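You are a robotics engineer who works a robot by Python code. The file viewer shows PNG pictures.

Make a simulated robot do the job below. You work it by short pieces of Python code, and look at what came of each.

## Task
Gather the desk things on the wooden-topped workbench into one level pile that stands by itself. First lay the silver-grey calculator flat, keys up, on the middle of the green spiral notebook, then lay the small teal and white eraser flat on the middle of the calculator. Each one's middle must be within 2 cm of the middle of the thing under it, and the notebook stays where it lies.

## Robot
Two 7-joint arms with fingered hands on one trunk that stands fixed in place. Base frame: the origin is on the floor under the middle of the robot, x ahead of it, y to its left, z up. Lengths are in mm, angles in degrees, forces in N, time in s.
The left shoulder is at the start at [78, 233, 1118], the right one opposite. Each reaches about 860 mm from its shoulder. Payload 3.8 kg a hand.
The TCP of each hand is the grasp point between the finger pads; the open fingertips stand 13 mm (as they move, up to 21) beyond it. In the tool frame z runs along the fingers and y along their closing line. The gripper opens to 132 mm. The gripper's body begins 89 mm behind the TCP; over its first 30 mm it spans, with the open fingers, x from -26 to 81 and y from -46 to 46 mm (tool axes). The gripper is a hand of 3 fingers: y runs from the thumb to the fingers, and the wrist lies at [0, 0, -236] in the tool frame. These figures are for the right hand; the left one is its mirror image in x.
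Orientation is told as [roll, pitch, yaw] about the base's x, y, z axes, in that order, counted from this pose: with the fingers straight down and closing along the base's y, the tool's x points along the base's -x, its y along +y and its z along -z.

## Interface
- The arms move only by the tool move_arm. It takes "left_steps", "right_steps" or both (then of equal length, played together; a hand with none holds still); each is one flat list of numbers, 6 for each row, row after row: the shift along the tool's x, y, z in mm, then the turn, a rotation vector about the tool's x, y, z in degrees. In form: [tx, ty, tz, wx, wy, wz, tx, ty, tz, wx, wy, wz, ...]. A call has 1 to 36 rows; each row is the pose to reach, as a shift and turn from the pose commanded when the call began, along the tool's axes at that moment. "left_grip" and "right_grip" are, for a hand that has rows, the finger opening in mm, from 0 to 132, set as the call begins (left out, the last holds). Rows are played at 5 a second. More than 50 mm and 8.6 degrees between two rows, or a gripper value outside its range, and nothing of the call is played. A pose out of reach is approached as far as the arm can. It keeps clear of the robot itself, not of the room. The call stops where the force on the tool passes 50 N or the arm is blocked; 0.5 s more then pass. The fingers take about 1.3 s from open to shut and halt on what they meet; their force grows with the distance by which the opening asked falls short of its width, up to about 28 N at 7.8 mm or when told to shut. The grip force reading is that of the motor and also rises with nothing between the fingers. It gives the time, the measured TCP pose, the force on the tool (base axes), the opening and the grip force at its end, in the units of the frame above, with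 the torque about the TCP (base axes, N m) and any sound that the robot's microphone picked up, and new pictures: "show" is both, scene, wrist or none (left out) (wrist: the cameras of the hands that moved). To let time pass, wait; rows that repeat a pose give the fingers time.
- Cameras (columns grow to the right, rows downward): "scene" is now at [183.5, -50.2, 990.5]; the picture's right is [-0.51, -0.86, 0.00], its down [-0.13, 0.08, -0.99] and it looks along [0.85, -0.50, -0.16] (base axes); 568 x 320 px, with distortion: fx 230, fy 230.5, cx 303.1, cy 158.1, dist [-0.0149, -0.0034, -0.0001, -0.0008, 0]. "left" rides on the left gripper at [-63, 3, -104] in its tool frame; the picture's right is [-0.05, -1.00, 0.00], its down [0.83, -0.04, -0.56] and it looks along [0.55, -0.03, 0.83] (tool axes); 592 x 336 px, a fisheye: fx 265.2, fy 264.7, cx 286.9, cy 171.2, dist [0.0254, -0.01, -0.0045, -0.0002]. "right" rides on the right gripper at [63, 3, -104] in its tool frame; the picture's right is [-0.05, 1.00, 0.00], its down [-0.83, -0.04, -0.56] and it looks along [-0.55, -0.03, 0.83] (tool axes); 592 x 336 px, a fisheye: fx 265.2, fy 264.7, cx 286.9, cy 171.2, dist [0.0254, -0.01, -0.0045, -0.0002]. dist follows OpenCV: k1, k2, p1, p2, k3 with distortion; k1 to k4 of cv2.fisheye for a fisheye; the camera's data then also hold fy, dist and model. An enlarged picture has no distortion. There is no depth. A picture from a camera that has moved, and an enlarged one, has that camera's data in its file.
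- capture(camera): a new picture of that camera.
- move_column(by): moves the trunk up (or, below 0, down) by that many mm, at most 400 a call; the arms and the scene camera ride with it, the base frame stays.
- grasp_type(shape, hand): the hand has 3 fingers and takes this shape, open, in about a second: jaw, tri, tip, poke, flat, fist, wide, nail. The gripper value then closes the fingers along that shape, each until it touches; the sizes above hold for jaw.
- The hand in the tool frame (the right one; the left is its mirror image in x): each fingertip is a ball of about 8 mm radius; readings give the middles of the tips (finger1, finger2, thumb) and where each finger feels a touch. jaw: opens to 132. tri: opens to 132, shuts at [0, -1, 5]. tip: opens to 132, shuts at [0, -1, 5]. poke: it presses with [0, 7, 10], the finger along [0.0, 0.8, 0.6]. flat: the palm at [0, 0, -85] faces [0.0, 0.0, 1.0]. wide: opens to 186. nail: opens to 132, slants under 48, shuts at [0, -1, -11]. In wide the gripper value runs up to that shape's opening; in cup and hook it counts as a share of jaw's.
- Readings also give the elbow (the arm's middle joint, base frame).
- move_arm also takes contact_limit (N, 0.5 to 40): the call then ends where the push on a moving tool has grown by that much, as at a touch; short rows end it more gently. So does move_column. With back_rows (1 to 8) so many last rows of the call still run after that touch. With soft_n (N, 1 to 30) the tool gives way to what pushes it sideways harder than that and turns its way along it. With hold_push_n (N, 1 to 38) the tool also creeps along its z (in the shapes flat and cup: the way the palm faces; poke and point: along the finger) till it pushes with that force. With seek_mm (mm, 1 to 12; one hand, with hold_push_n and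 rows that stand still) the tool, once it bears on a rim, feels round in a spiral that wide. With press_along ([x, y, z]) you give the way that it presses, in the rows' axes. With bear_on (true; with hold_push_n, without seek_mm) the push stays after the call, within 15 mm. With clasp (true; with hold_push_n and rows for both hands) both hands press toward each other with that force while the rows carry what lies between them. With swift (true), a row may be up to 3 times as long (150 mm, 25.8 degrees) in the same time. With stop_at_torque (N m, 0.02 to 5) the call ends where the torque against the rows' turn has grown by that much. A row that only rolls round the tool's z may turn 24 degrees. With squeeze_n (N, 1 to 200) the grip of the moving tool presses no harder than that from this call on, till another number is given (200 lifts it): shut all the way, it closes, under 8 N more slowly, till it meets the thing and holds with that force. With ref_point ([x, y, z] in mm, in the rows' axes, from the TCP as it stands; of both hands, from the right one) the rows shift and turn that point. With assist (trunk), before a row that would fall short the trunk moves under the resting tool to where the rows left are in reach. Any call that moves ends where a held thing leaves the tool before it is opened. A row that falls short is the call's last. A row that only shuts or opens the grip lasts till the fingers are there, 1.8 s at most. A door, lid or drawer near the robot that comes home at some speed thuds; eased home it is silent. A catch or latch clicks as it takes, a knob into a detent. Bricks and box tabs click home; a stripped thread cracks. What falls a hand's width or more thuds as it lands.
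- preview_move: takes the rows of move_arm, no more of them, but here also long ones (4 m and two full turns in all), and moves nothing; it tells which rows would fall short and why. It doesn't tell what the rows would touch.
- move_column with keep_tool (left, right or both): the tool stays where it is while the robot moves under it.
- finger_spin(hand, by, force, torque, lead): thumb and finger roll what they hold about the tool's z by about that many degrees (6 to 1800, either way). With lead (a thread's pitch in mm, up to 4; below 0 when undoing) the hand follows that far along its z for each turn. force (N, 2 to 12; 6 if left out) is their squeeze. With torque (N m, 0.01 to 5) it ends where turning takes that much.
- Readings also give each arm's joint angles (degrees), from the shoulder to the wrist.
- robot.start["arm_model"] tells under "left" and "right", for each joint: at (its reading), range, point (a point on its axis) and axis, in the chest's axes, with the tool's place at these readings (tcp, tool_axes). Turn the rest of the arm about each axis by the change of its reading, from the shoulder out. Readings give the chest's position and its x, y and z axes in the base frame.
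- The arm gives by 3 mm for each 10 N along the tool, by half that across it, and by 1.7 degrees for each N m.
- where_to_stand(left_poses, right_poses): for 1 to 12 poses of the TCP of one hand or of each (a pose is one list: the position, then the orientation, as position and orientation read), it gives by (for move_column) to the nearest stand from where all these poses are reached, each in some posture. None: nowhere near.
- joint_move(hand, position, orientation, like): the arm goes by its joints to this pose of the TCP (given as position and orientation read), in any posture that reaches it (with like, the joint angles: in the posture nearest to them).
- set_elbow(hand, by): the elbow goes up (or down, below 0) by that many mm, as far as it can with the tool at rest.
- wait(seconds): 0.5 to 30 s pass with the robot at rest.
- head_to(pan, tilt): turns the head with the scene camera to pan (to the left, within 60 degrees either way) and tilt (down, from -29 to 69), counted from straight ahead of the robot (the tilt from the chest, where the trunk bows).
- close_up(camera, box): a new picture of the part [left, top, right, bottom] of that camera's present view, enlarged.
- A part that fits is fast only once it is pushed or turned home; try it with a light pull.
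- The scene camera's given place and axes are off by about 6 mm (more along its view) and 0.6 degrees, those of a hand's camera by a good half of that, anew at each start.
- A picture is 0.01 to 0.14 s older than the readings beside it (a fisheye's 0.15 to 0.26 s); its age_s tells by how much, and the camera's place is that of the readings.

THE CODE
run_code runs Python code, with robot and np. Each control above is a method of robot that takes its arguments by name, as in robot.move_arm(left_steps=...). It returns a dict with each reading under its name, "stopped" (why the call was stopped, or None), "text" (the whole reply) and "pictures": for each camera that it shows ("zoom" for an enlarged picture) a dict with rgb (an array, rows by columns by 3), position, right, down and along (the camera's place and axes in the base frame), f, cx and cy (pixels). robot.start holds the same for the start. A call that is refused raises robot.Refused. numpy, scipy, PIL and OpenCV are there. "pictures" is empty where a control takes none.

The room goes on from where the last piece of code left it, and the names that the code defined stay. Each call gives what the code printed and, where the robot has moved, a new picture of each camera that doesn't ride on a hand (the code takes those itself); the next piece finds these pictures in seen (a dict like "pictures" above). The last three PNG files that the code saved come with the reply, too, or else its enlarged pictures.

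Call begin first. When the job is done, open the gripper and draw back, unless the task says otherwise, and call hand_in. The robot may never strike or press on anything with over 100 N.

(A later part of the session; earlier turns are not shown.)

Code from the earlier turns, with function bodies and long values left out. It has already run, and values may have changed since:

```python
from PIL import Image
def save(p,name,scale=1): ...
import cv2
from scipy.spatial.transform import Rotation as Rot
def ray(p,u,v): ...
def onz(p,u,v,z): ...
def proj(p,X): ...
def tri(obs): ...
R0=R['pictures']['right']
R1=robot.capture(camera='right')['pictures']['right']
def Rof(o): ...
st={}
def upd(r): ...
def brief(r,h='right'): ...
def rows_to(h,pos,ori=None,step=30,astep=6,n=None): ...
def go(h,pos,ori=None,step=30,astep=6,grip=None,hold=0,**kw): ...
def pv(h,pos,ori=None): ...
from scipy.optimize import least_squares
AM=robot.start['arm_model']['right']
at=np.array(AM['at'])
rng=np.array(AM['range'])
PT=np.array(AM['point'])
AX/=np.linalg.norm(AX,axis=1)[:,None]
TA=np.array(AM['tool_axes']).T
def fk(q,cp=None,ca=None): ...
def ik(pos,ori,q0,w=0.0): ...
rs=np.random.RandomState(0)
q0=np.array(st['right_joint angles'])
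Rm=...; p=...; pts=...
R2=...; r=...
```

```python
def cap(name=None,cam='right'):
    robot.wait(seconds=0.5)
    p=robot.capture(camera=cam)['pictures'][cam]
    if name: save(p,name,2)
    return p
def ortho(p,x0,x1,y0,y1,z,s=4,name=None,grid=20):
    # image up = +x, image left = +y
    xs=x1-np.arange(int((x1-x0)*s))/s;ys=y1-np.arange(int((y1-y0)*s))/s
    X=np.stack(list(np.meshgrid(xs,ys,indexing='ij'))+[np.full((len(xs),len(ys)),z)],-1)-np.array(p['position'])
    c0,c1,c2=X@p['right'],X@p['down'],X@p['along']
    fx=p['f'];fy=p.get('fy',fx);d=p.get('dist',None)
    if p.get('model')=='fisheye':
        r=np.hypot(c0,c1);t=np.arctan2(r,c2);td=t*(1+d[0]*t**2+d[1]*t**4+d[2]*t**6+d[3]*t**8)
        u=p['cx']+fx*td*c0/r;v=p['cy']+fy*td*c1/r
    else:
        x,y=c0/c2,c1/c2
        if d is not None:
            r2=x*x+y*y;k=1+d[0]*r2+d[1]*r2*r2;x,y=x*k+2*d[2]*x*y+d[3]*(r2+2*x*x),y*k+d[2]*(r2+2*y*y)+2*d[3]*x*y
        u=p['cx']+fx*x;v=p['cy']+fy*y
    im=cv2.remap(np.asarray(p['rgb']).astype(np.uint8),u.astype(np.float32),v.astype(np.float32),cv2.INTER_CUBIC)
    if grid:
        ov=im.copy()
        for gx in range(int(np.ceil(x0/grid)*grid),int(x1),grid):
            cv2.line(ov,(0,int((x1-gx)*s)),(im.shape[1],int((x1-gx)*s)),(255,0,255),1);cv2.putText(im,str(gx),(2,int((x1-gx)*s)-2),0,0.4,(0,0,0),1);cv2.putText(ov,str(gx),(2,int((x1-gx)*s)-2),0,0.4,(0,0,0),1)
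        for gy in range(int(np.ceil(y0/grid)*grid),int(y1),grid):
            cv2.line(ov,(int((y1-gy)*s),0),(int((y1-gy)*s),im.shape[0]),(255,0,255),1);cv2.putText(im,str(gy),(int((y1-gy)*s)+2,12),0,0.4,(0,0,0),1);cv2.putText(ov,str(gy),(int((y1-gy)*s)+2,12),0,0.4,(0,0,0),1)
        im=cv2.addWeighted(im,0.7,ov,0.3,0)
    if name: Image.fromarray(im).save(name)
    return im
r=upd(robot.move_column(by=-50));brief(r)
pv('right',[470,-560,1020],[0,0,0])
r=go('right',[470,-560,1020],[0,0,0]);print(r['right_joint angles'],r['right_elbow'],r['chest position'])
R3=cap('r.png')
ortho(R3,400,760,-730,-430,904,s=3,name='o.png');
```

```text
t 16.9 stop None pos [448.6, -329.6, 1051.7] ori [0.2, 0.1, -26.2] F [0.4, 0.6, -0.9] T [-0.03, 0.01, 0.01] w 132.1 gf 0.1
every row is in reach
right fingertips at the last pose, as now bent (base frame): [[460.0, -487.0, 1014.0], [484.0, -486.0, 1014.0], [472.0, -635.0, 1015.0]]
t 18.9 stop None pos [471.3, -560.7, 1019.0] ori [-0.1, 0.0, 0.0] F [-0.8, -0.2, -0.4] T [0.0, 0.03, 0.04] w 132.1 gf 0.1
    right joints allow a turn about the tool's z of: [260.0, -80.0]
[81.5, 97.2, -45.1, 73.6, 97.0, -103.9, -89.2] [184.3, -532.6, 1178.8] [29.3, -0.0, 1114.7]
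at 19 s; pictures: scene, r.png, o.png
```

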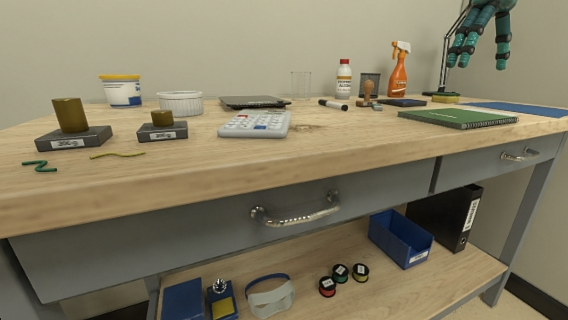

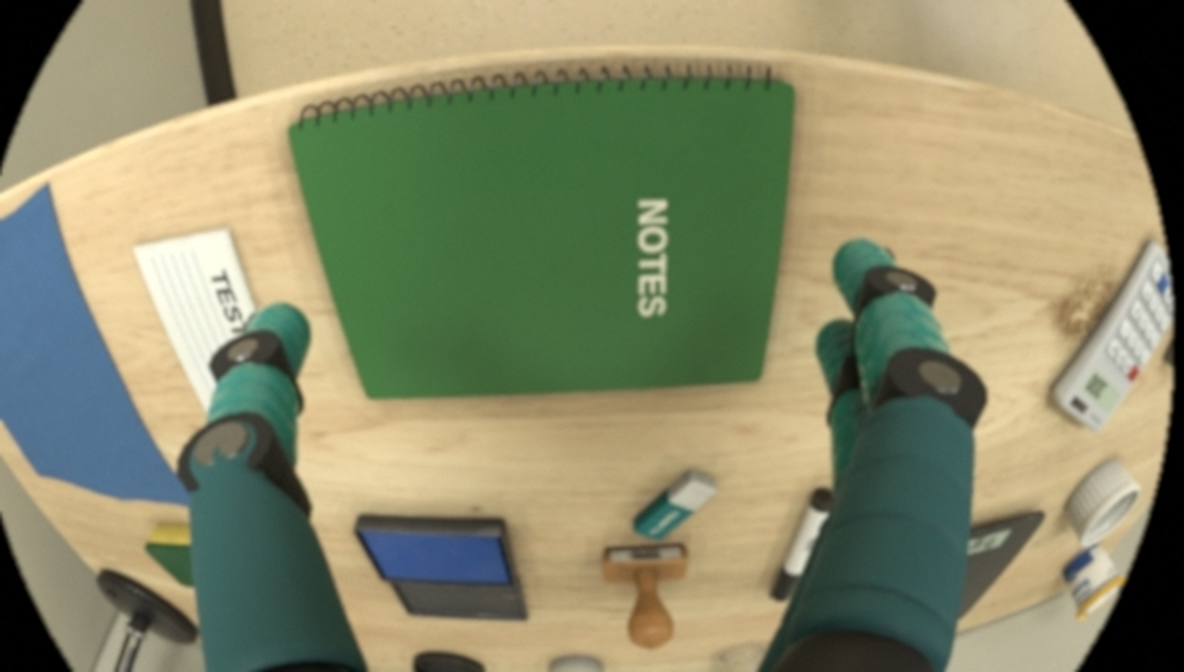

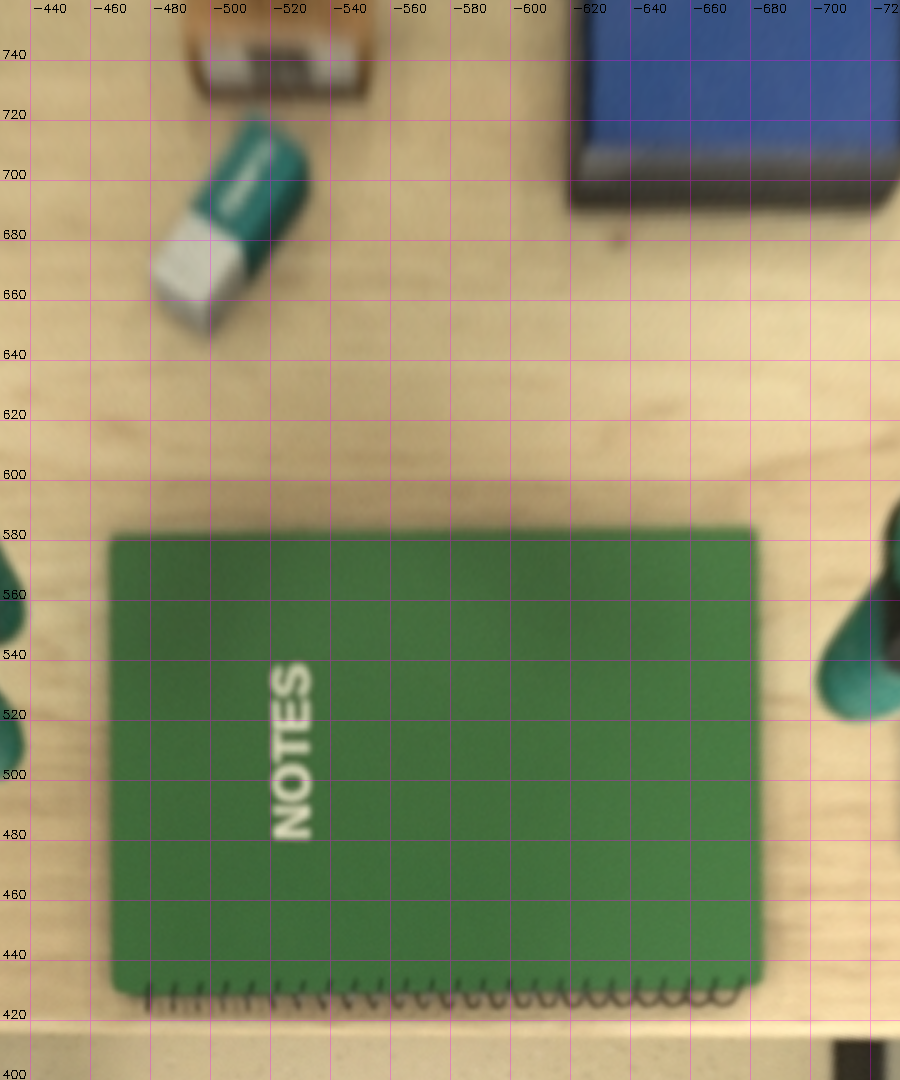

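```python
print(tri([(R0,509/2,415/2),(R1,517/2,358/2),(R2,487/2,391/2),(R3,762/2,379/2)]))
print(tri([(R0,482/2,245/2),(R1,497/2,207/2),(R2,358/2,229/2),(R3,794/2,84/2)]))
print(tri([(R0,228/2,275/2),(R1,273/2,238/2),(R2,190/2,360/2),(R3,289/2,128/2)]))
print(tri([(R1,317/2,367/2),(R2,308/2,479/2),(R3,367/2,398/2)]))
pv('right',[545,-122,1000],[0,0,-26])
r=go('right',[545,-122,1000],[0,0,-26]);print(r['right_joint angles'],r['right_elbow'],r['chest position'])
R4=cap('r.png')
ortho(R4,460,720,-260,-20,910,s=4,name='o.png');
```

```text
(array([ 572.6, -469.6,  913.1]), [[0.7, -0.0], [0.4, -0.0], [-0.5, 1.0], [-0.7, -1.0]])
(array([ 428. , -470.7,  909.9]), [[0.7, 0.4], [0.3, 0.1], [-0.4, 0.3], [-1.0, -1.2]])
(array([ 430.3, -675.5,  914. ]), [[-0.7, 0.6], [0.1, -1.2], [1.1, 1.7], [0.8, -2.3]])
(array([ 576.8, -677.5,  912.3]), [[0.2, 0.7], [-0.2, -0.5], [-0.4, -0.4]])
every row is in reach
right fingertips at the last pose, as now bent (base frame): [[566.0, -50.0, 994.0], [587.0, -60.0, 994.0], [512.0, -189.0, 995.0]]
t 22.8 stop None pos [545.2, -121.6, 1000.0] ori [-0.2, -0.1, -25.9] F [0.2, -0.2, -0.3] T [0.02, -0.01, 0.0] w 132.1 gf 0.0
    right joints allow a turn about the tool's z of: [180.0, -160.0]
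[110.4, 51.3, -62.5, 85.1, 95.6, -103.4, -4.6] [370.3, -353.7, 1165.4] [29.4, -0.1, 1113.5]
at 23 s; pictures: scene, r.png, o.png
```

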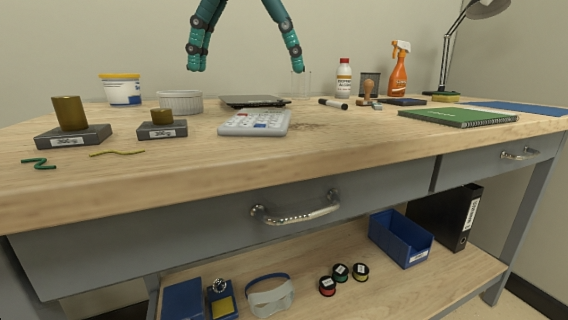

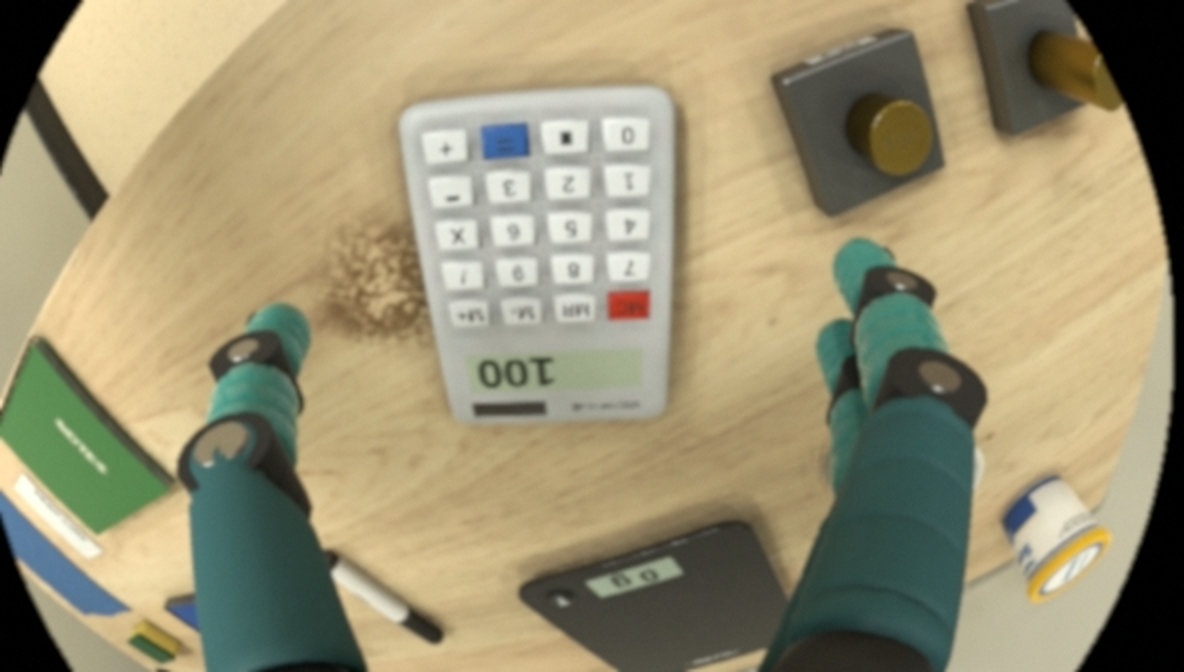

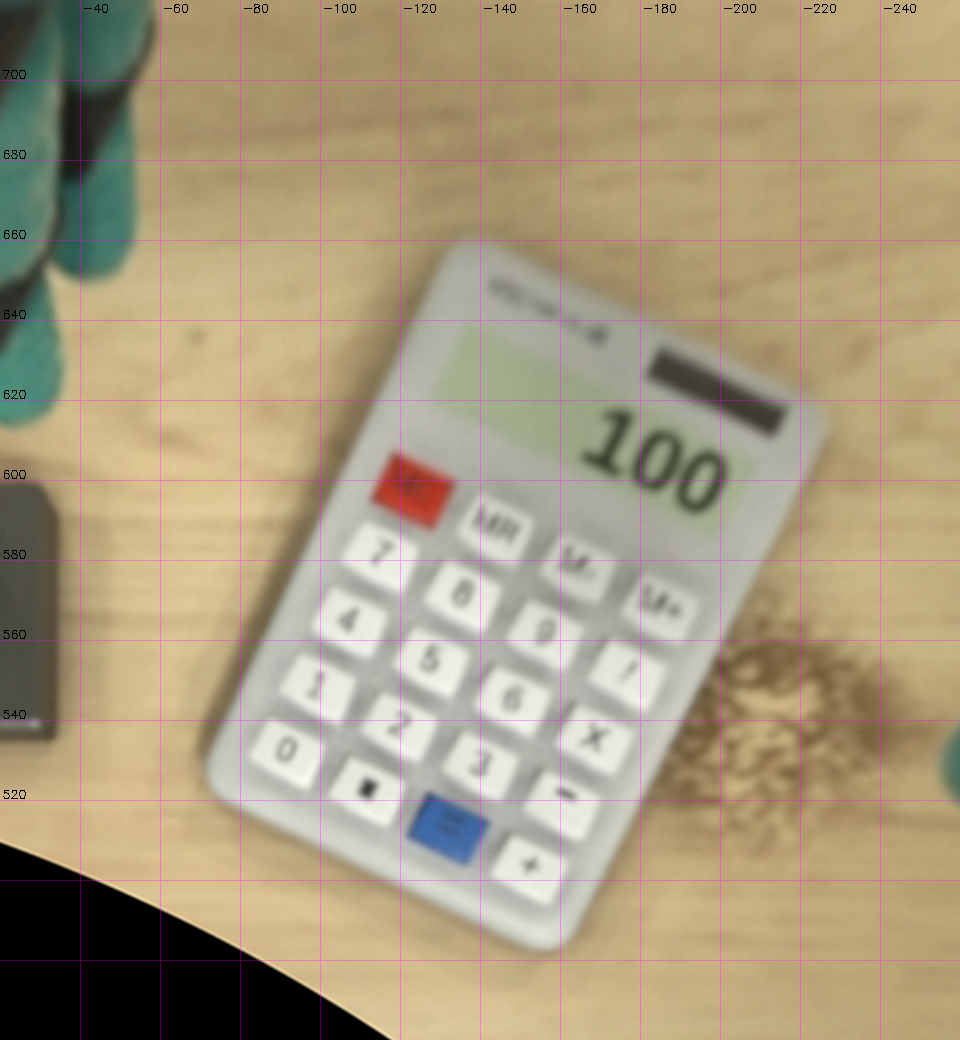

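```python
r=go('right',[568,-147,960],[0,0,-26],step=15)
R5=cap('r.png')
def blob(p,col):
    im=np.asarray(p['rgb']).astype(float);rr,g,b=im[...,0],im[...,1],im[...,2]
    m=(rr>1.9*g)&(rr>1.9*b)&(rr>80) if col=='red' else (b>1.5*rr)&(b>1.25*g)&(b>70)
    n,lab,stt,c=cv2.connectedComponentsWithStats(m.astype(np.uint8))
    return [(c[i],stt[i,4]) for i in range(1,n) if stt[i,4]>10]
def near(p,col,X):
    u=proj(p,X);return min(blob(p,col),key=lambda b:np.linalg.norm(b[0]-u))[0]
for col,X in(('red',[595,-123,915]),('blue',[512,-131,915])):
    print(col,tri([(p,*near(p,col,X)) for p in(R2,R4,R5)]))
ortho(R5,460,720,-260,-20,914,s=4,name='o.png');
Z3=robot.close_up(camera='scene',box=[195,85,315,150])['pictures']['zoom'];save(Z3,'z1.png',2)
```

```text
t 24.4 stop None pos [566.6, -146.8, 958.5] ori [-0.1, 0.0, -25.8] F [-0.8, 0.0, 0.3] T [-0.02, -0.01, 0.0] w 132.1 gf 0.1
    right joints allow a turn about the tool's z of: [180.0, -160.0]
red (array([ 594.1, -121.7,  918.3]), [[-0.1, -0.4], [0.6, 1.4], [-0.6, -0.8]])
blue (array([ 513.7, -130.8,  915.2]), [[-0.1, -0.9], [0.9, 1.9], [-0.8, -0.6]])
at 25 s; pictures: scene, r.png, o.png, z1.png
```

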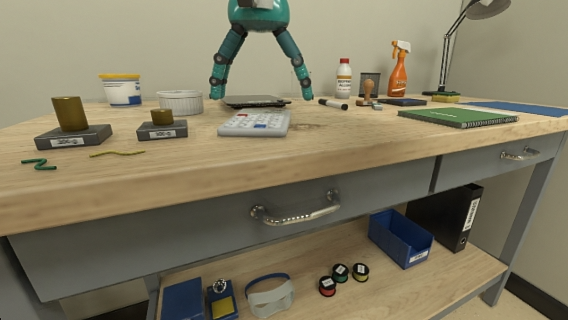

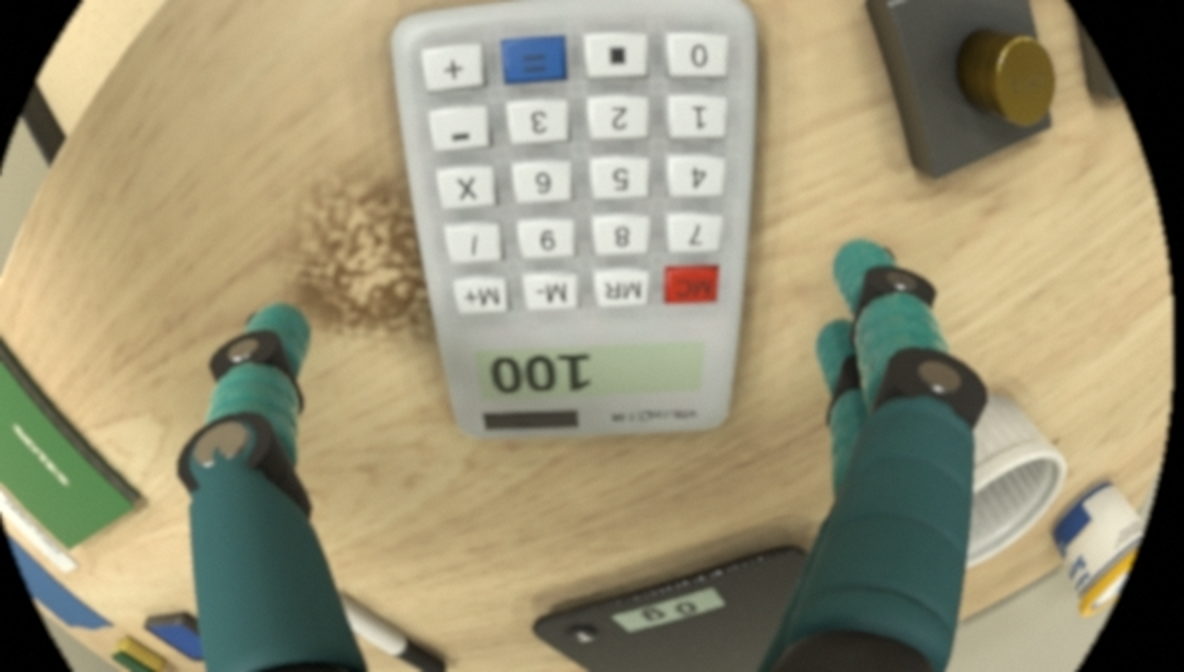

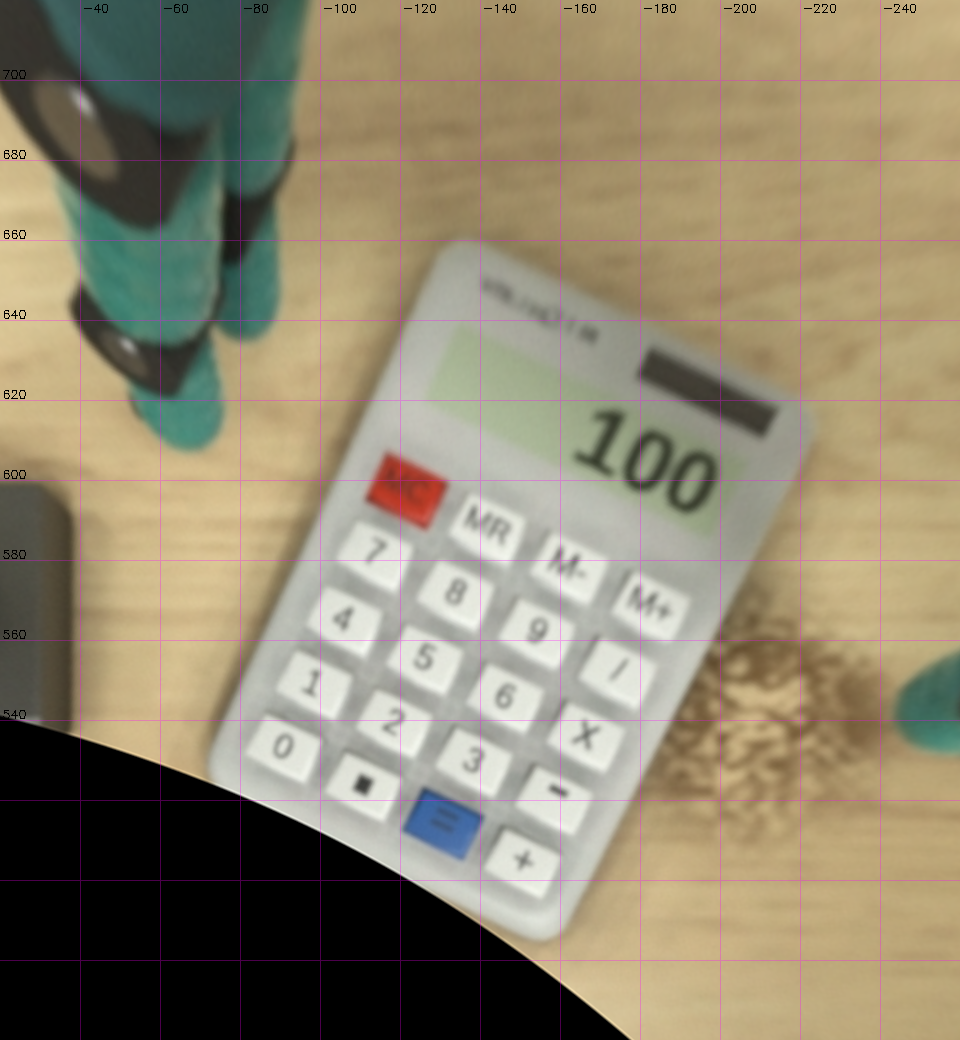

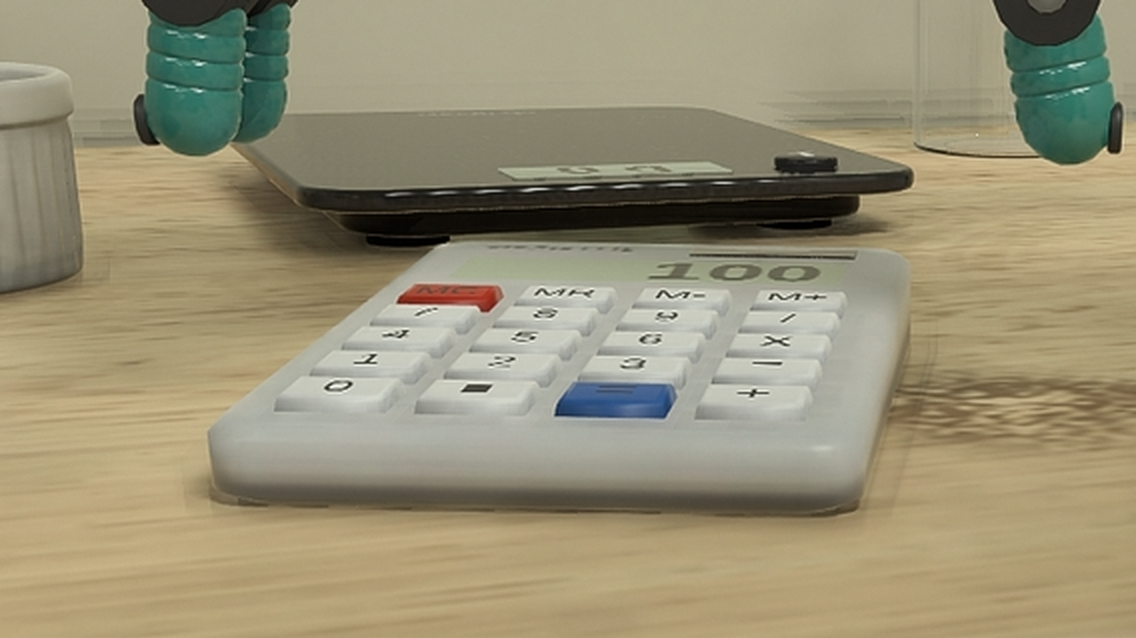

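```python
for g in (92,100,118):
    r=go('right',[571,-146.5,945],[0,0,-25.5],grip=g,hold=3);print(r['right_fingertips'])
r=go('right',[571,-146.5,930],[0,0,-25.5],step=8,contact_limit=4)
R6=cap('r.png')
Z3=robot.close_up(camera='scene',box=[195,85,315,150])['pictures']['zoom'];save(Z3,'z1.png',2)
```

```text
t 26.2 stop None pos [571.2, -148.8, 945.4] ori [-0.1, -0.1, -25.8] F [-0.7, 0.1, 0.0] T [-0.01, 0.0, 0.03] w 93.6 gf 2.7
    right joints allow a turn about the tool's z of: [180.0, -160.0]
[[12.2, 53.1, 6.2], [-12.1, 52.7, 6.6], [0.0, -56.1, 5.5]]
t 27.1 stop None pos [570.2, -144.2, 944.3] ori [0.4, -0.1, -25.2] F [0.1, 1.0, 0.2] T [0.02, 0.0, -0.03] w 99.4 gf 0.0
    right joints allow a turn about the tool's z of: [180.0, -160.0]
[[11.7, 58.1, 6.6], [-12.0, 58.5, 6.2], [-0.1, -60.3, 3.7]]
t 28.2 stop None pos [572.6, -148.1, 946.3] ori [-0.1, 0.1, -25.8] F [-0.1, -0.3, 0.5] T [0.03, 0.0, 0.03] w 117.9 gf 0.1
    right joints allow a turn about the tool's z of: [180.0, -160.0]
[[11.8, 66.9, 5.9], [-11.9, 67.4, 5.5], [0.0, -68.1, 3.5]]
t 29.3 stop None pos [569.8, -144.8, 929.3] ori [-0.1, 0.0, -25.3] F [0.4, 0.1, 0.2] T [0.02, 0.03, 0.01] w 117.9 gf 0.1
    right joints allow a turn about the tool's z of: [180.0, -160.0]
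at 30 s; pictures: scene, r.png, z1.png
```

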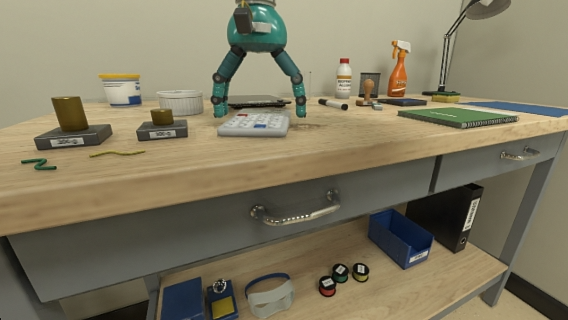

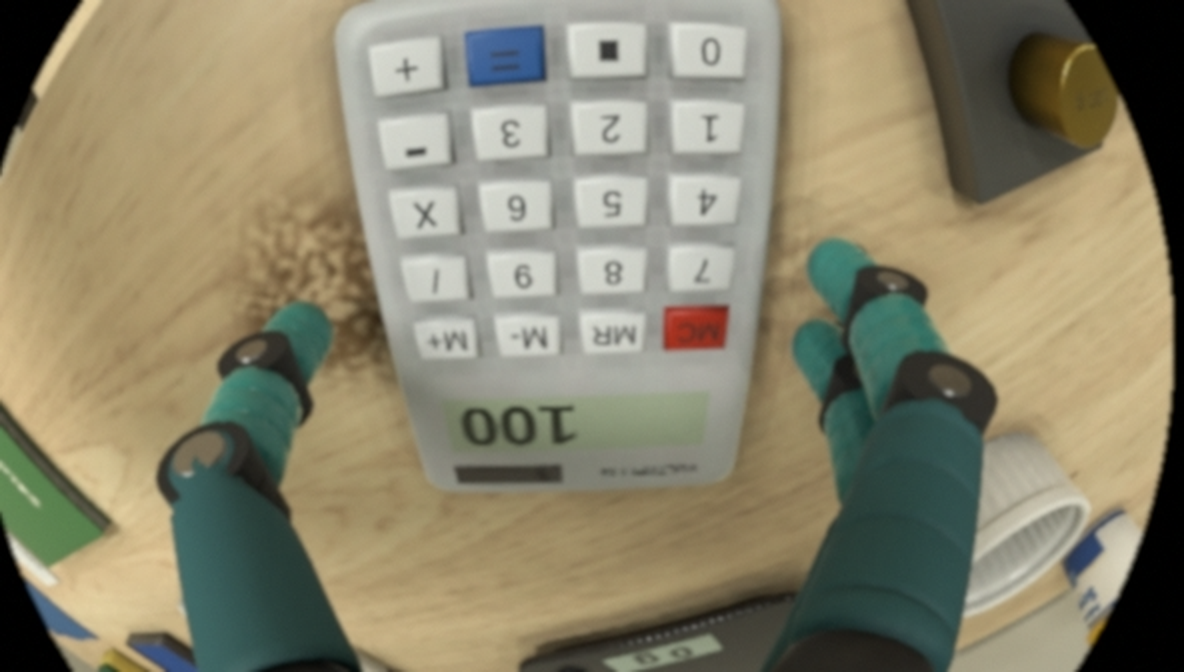

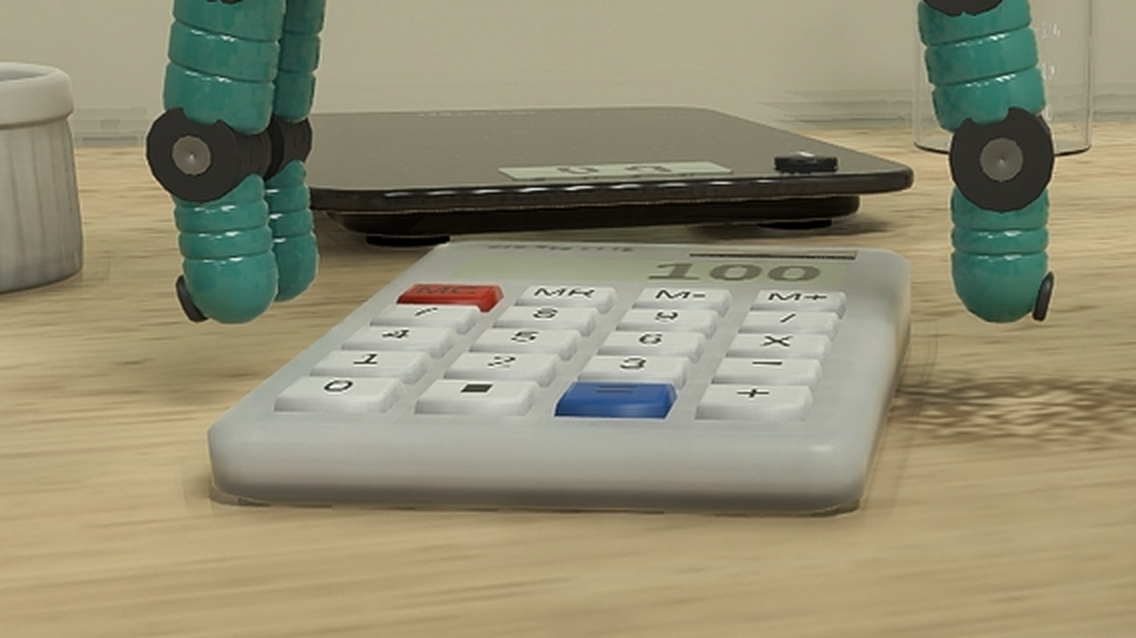

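```python
def settle(s=0.5):
    return upd(robot.wait(seconds=s))
def rel(d,h='right',n=None,step=8,grip=None,hold=0,**kw):
    # d: shift in base axes
    Rm=Rof(st[h+'_orientation']);dt=Rm.T@np.array(d,float)
    if n is None:n=int(max(1,np.ceil(np.linalg.norm(dt)/step)))
    rows=[float(x) for i in range(1,n+1) for x in np.r_[dt*i/n,0,0,0]];rows+=rows[-6:]*hold
    a={h+'_steps':rows}
    if grip is not None:a[h+'_grip']=grip
    r=upd(robot.move_arm(**a,**kw));brief(r,h);return r
brief(settle())
r=rel([0,0,-24],step=1.5,contact_limit=3)
brief(settle());print(st['right_fingertips'])
R7=cap('r.png')
Z3=robot.close_up(camera='scene',box=[195,85,315,150])['pictures']['zoom'];save(Z3,'z1.png',2)
```

```text
t 30.3 stop None pos [569.8, -145.2, 929.4] ori [-0.1, 0.0, -25.3] F [-0.5, -0.4, -0.8] T [-0.01, -0.01, 0.0] w 117.9 gf 0.1
t 33.7 stop stopped in row 14 (right hand): the force on the tool changed by as much as was asked; the commanded pose now lies on the row's line, as far along as the tool got pos [570.1, -143.9, 911.9] ori [-0.1, 0.0, -25.3] F [-1.4, -0.1, 0.6] T [-0.02, -0.02, 0.0] w 115.8 gf 0.1
    right joints allow a turn about the tool's z of: [180.0, -160.0]
    stopped in row 14 (right hand): the force on the tool changed by as much as was asked; the commanded pose now lies on the row's line, as far along as the tool got
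t 34.2 stop None pos [570.2, -143.9, 912.0] ori [-0.1, 0.0, -25.3] F [0.6, 0.8, -0.3] T [0.0, -0.01, 0.0] w 115.8 gf 0.0
[[11.7, 66.9, 4.8], [-12.0, 66.3, 4.3], [0.0, -68.1, 3.5]]
at 35 s; pictures: scene, r.png, z1.png
```

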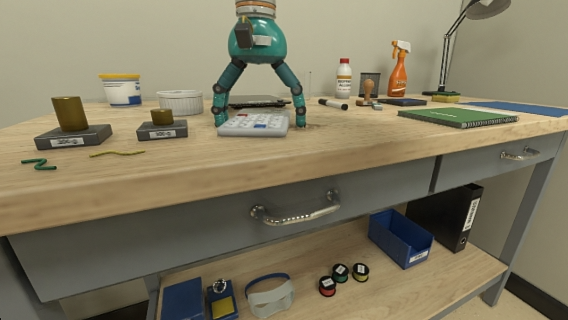

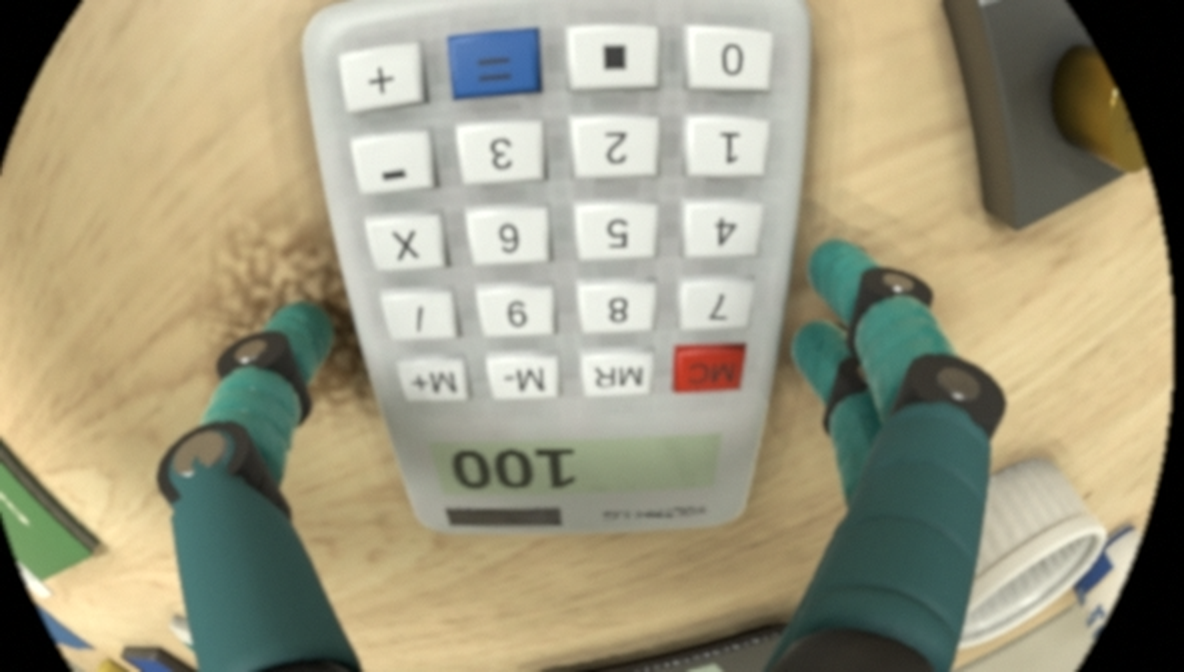

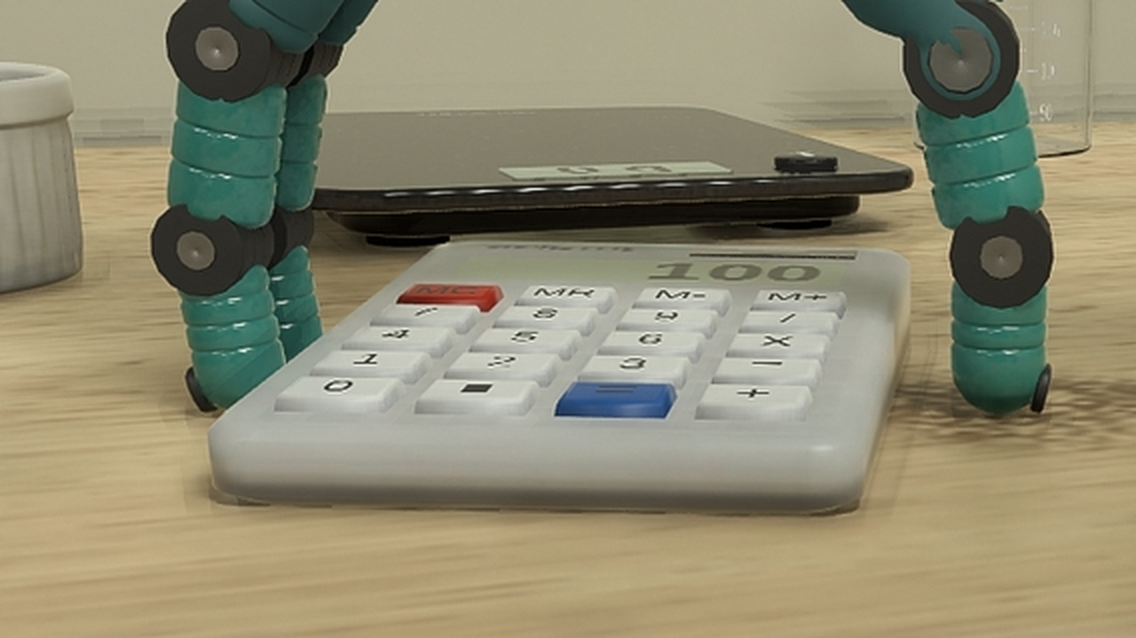

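```python
r=rel([0,-1,2],n=1,hold=1)
r=rel([0,0,0],n=1,grip=104,hold=2);print(r['right_fingertips'])
r=rel([0,0,0],n=1,grip=0,hold=5,squeeze_n=14);print(r['text'])
R8=cap('r.png')
Z3=robot.close_up(camera='scene',box=[195,85,315,150])['pictures']['zoom'];save(Z3,'z1.png',2)
```

```text
t 35.1 stop None pos [571.8, -145.6, 915.2] ori [-0.1, 0.0, -25.3] F [0.1, -0.6, 0.2] T [-0.02, -0.02, -0.01] w 115.8 gf 0.1
    right joints allow a turn about the tool's z of: [180.0, -160.0]
t 36.3 stop None pos [571.8, -145.5, 915.0] ori [-0.1, 0.0, -25.3] F [0.2, -0.1, -0.2] T [0.0, 0.0, -0.03] w 104.0 gf 0.1
    right joints allow a turn about the tool's z of: [180.0, -160.0]
[[12.2, 58.7, 5.7], [-11.6, 59.9, 5.4], [0.1, -60.8, 3.8]]
t 38.3 stop None pos [571.8, -145.6, 914.7] ori [-0.1, 0.0, -25.3] F [-0.1, -0.4, -0.5] T [0.0, 0.0, 0.03] w 93.8 gf 13.9
    right_touch: [[11.9, 50.0, 5.6], [-11.6, 49.3, 4.3], [-0.6, -51.0, 2.0]]
    right joints allow a turn about the tool's z of: [180.0, -160.0]
t: 38.3
left_position: [380.5, 279.4, 1080.3]
left_orientation: [0.1, -0.2, -0.1]
left_ft_force: [-0.3, 1.1, -0.3]
left_mean force: [0.13, 0.03, -0.2]
left_wrist_torque: [0.0, -0.02, 0.0]
left_width: 131.8
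left_gripper_force: 0.1
left_shape: jaw
left_fingertips: [[-11.8, 73.9, 5.3], [12.2, 74.6, 4.7], [0.2, -74.4, 4.3]]
left_joint angles: [94.4, 85.6, -32.4, 118.8, -64.5, 115.0, -25.7]
left_elbow: [239.6, 506.0, 1178.7]
right_position: [571.8, -145.6, 914.7]
right_orientation: [-0.1, 0.0, -25.3]
right_ft_force: [-0.1, -0.4, -0.5]
right_mean force: [-0.09, 0.15, 0.04]
right_wrist_torque: [0.0, 0.0, 0.03]
right_width: 93.8
right_gripper_force: 13.9
right_shape: jaw
right_fingertips: [[12.0, 55.0, 4.9], [-12.6, 54.8, 4.7], [0.0, -56.2, 3.4]]
right_touch: [[11.9, 50.0, 5.6], [-11.6, 49.3, 4.3], [-0.6, -51.0, 2.0]]
right_joint angles: [102.3, 51.3, -65.6, 82.5, 89.5, -95.4, -11.1]
right_elbow: [372.0, -365.8, 1122.4]
right joints allow a turn about the tool's z of: [180.0, -160.0]
trunk travel left (down, up): [-411.0, 70.0]
chest position: [29.9, -0.8, 1113.1]
chest axes: [[0.9258, 0.0, -0.378], [0.0, 1.0, 0.0], [0.378, 0.0, 0.9258]]
head pan, tilt: [-25.0, 20.1]
at 39 s; pictures: scene, r.png, z1.png
```

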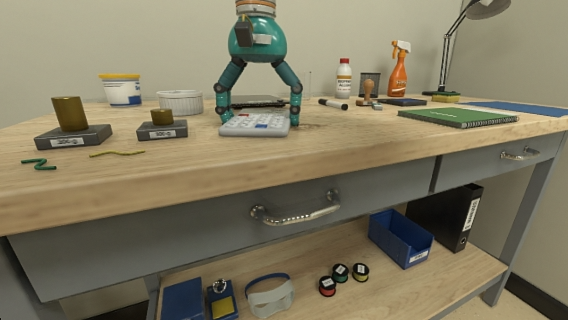

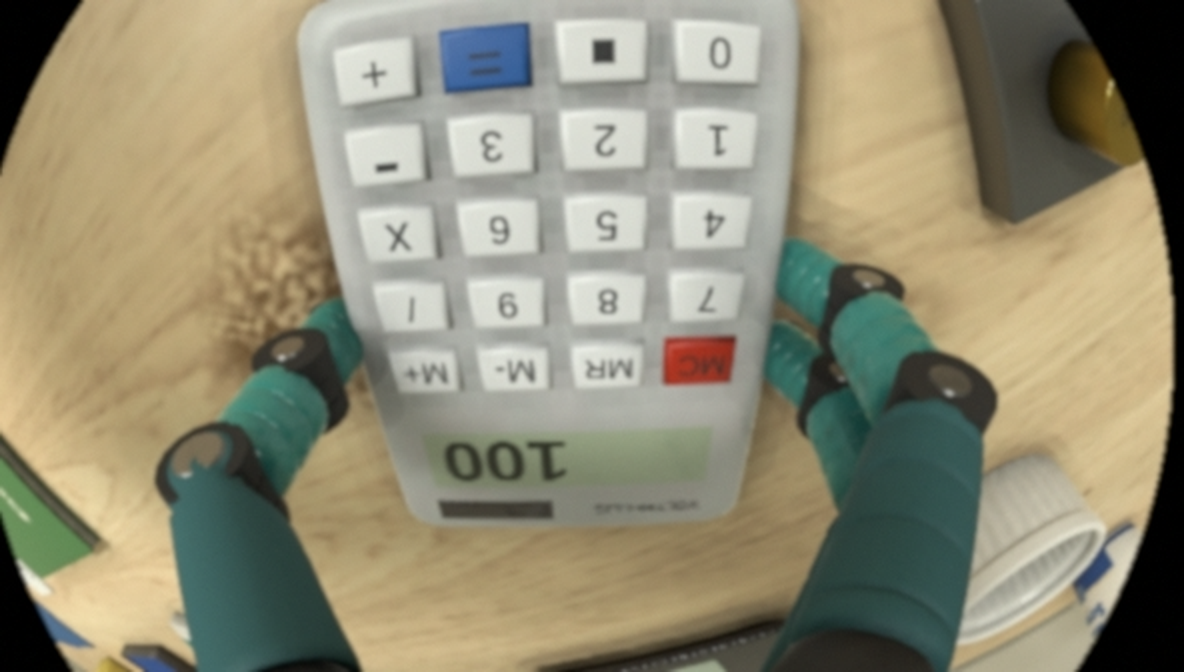

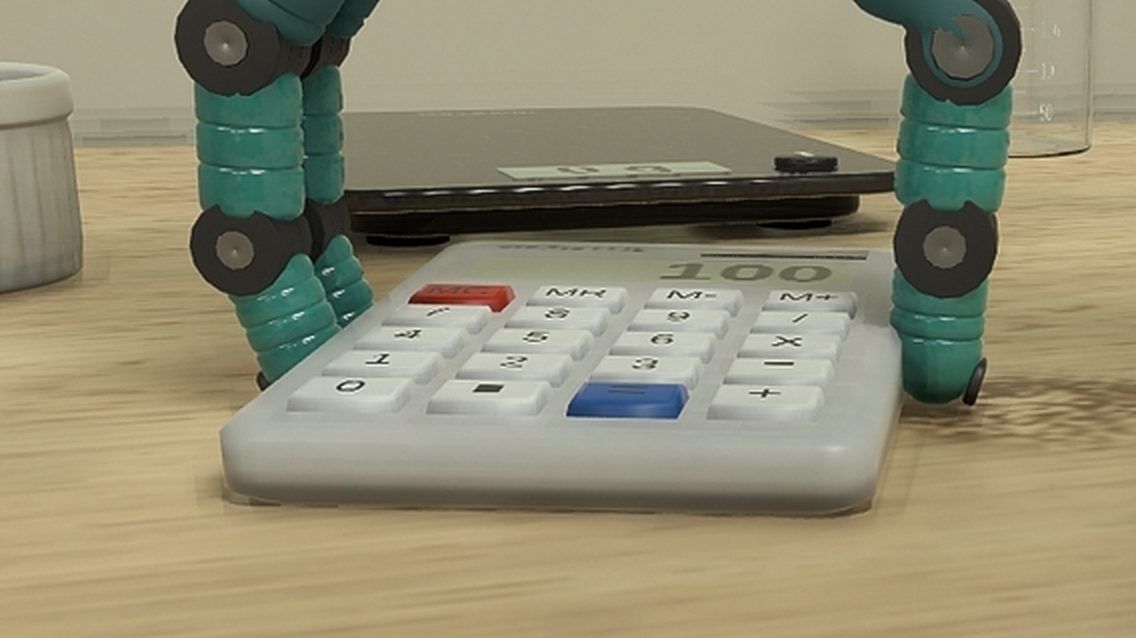

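```python
r=rel([0,0,0],n=1,grip=104,hold=2);print(r['right_fingertips'])
# 2 mm lower, and thumb side 0.7 deg lower (thumb is at -y: turn about tool x by -0.7)
r=upd(robot.move_arm(right_steps=[0,0,1,-0.35,0,0, 0,0,2,-0.7,0,0, 0,0,2,-0.7,0,0, 0,0,2,-0.7,0,0]));brief(r);print(r['right_fingertips'])
r=rel([0,0,0],n=1,grip=0,hold=5,squeeze_n=16);print(r['right_fingertips'],r['right_mean force'])
R8=cap();g0=dict(st)
r=rel([0,0,12],step=3,hold=3);print(r['right_fingertips'],r['right_mean force'])
R9=cap('r.png')
Z3=robot.close_up(camera='scene',box=[195,85,315,150])['pictures']['zoom'];save(Z3,'z1.png',2)
```

```text
t 40.2 stop None pos [571.8, -145.5, 915.0] ori [-0.1, 0.0, -25.3] F [-1.0, 0.9, -0.7] T [0.03, 0.01, -0.02] w 103.3 gf 0.2
    right joints allow a turn about the tool's z of: [180.0, -160.0]
[[12.7, 59.6, 4.3], [-12.4, 59.7, 4.6], [-0.6, -61.2, 3.9]]
t 41.2 stop None pos [571.1, -146.5, 913.4] ori [0.3, 0.0, -25.5] F [-0.1, -0.1, 2.1] T [-0.06, 0.03, 0.0] w 103.4 gf 0.1
    right_touch: [[11.3, 63.9, 13.7], [-11.3, 64.5, 14.6], [0.2, -67.6, 12.7]]
    right joints allow a turn about the tool's z of: [180.0, -160.0]
[[12.7, 59.6, 4.3], [-12.4, 59.7, 4.6], [-0.6, -61.2, 3.9]]
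t 42.6 stop None pos [571.1, -146.3, 913.6] ori [0.5, 0.0, -25.4] F [0.2, 0.4, 2.0] T [0.0, -0.01, 0.0] w 92.7 gf 16.0
    right_touch: [[11.6, 50.5, 5.5], [-11.0, 49.5, 5.8], [0.3, -50.7, 4.3]]
    right joints allow a turn about the tool's z of: [180.0, -160.0]
[[12.1, 55.2, 5.1], [-12.3, 54.5, 5.0], [-0.2, -57.6, 3.6]] [0.08, 0.28, 2.66]
t 44.9 stop None pos [570.7, -146.7, 927.9] ori [1.0, 0.0, -25.4] F [0.6, -1.5, 3.3] T [0.23, -0.14, 0.0] w 85.0 gf 16.1
    right_touch: [[11.8, 53.9, 13.0], [-8.9, 51.7, 12.9], [-0.7, -46.5, 4.6]]
    right joints allow a turn about the tool's z of: [180.0, -160.0]
[[12.1, 50.9, 4.1], [-12.5, 50.7, 5.1], [0.4, -52.0, 4.2]] [0.19, -0.05, 2.85]
at 45 s; pictures: scene, r.png, z1.png
```

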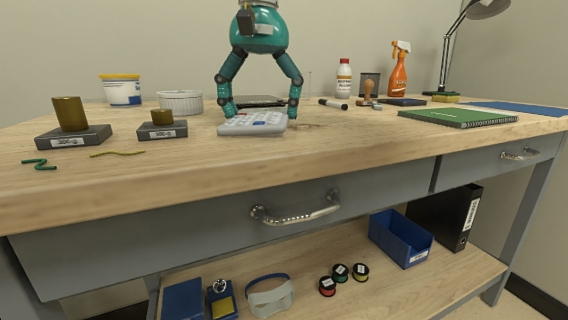

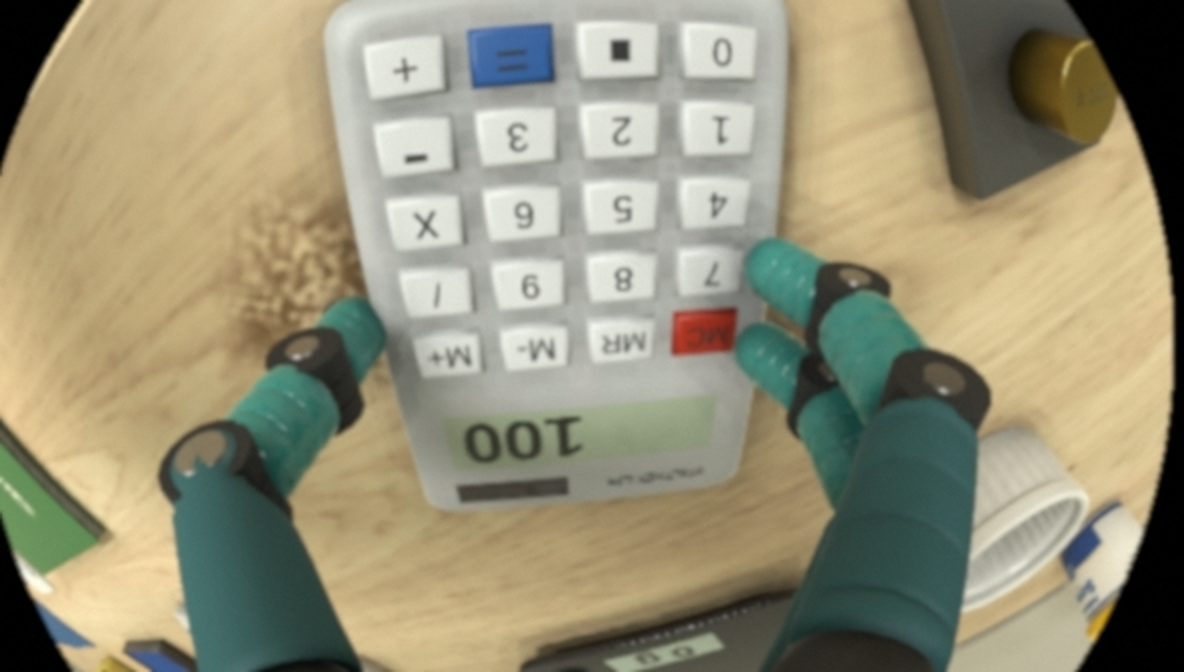

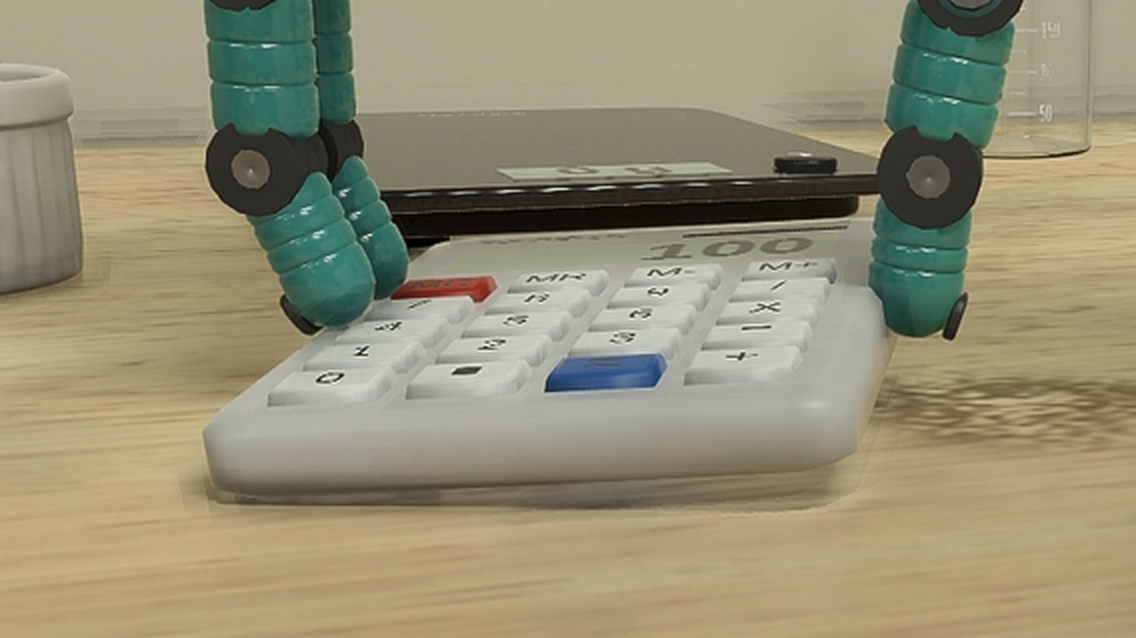

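```python
rows=[]
for a in (-1,-2,-3,-3.5,-3.5): rows+=[0,0,0,a,0,0]
r=upd(robot.move_arm(right_steps=rows,right_grip=84,ref_point=[0,53,13]));brief(r)
r=rel([0,0,0],n=1,grip=120,hold=4);print(r['right_fingertips'])
settle()
r=go('right',[571,-146,950],[0,0,-25.5],step=8,hold=1)
R10=cap('r.png');save(R8,'r8.png',2)
Z3=robot.close_up(camera='scene',box=[205,95,305,145])['pictures']['zoom'];save(Z3,'z1.png',2)
```

```text
t 47.3 stop None pos [569.7, -146.1, 924.0] ori [4.6, -0.2, -25.5] F [0.5, -0.9, 4.1] T [0.27, -0.14, -0.04] w 85.4 gf 5.5
    right_touch: [[12.3, 51.6, 14.5], [-10.0, 51.4, 12.0], [-0.5, -46.9, 4.9]]
    right joints allow a turn about the tool's z of: [180.0, -160.0]
t 49.8 stop None pos [569.6, -146.1, 924.1] ori [4.6, -0.2, -25.4] F [0.5, -0.3, 0.1] T [0.0, -0.02, 0.02] w 120.0 gf 0.1
    right joints allow a turn about the tool's z of: [180.0, -160.0]
[[12.7, 68.3, 5.2], [-11.5, 68.2, 5.5], [-0.1, -69.1, 4.8]]
t 51.5 stop None pos [571.1, -145.8, 946.7] ori [-0.5, 0.5, -25.5] F [0.3, 0.5, -0.3] T [-0.01, 0.02, 0.0] w 120.0 gf 0.1
    right joints allow a turn about the tool's z of: [180.0, -160.0]
at 52 s; pictures: scene, r.png, r8.png, z1.png
```

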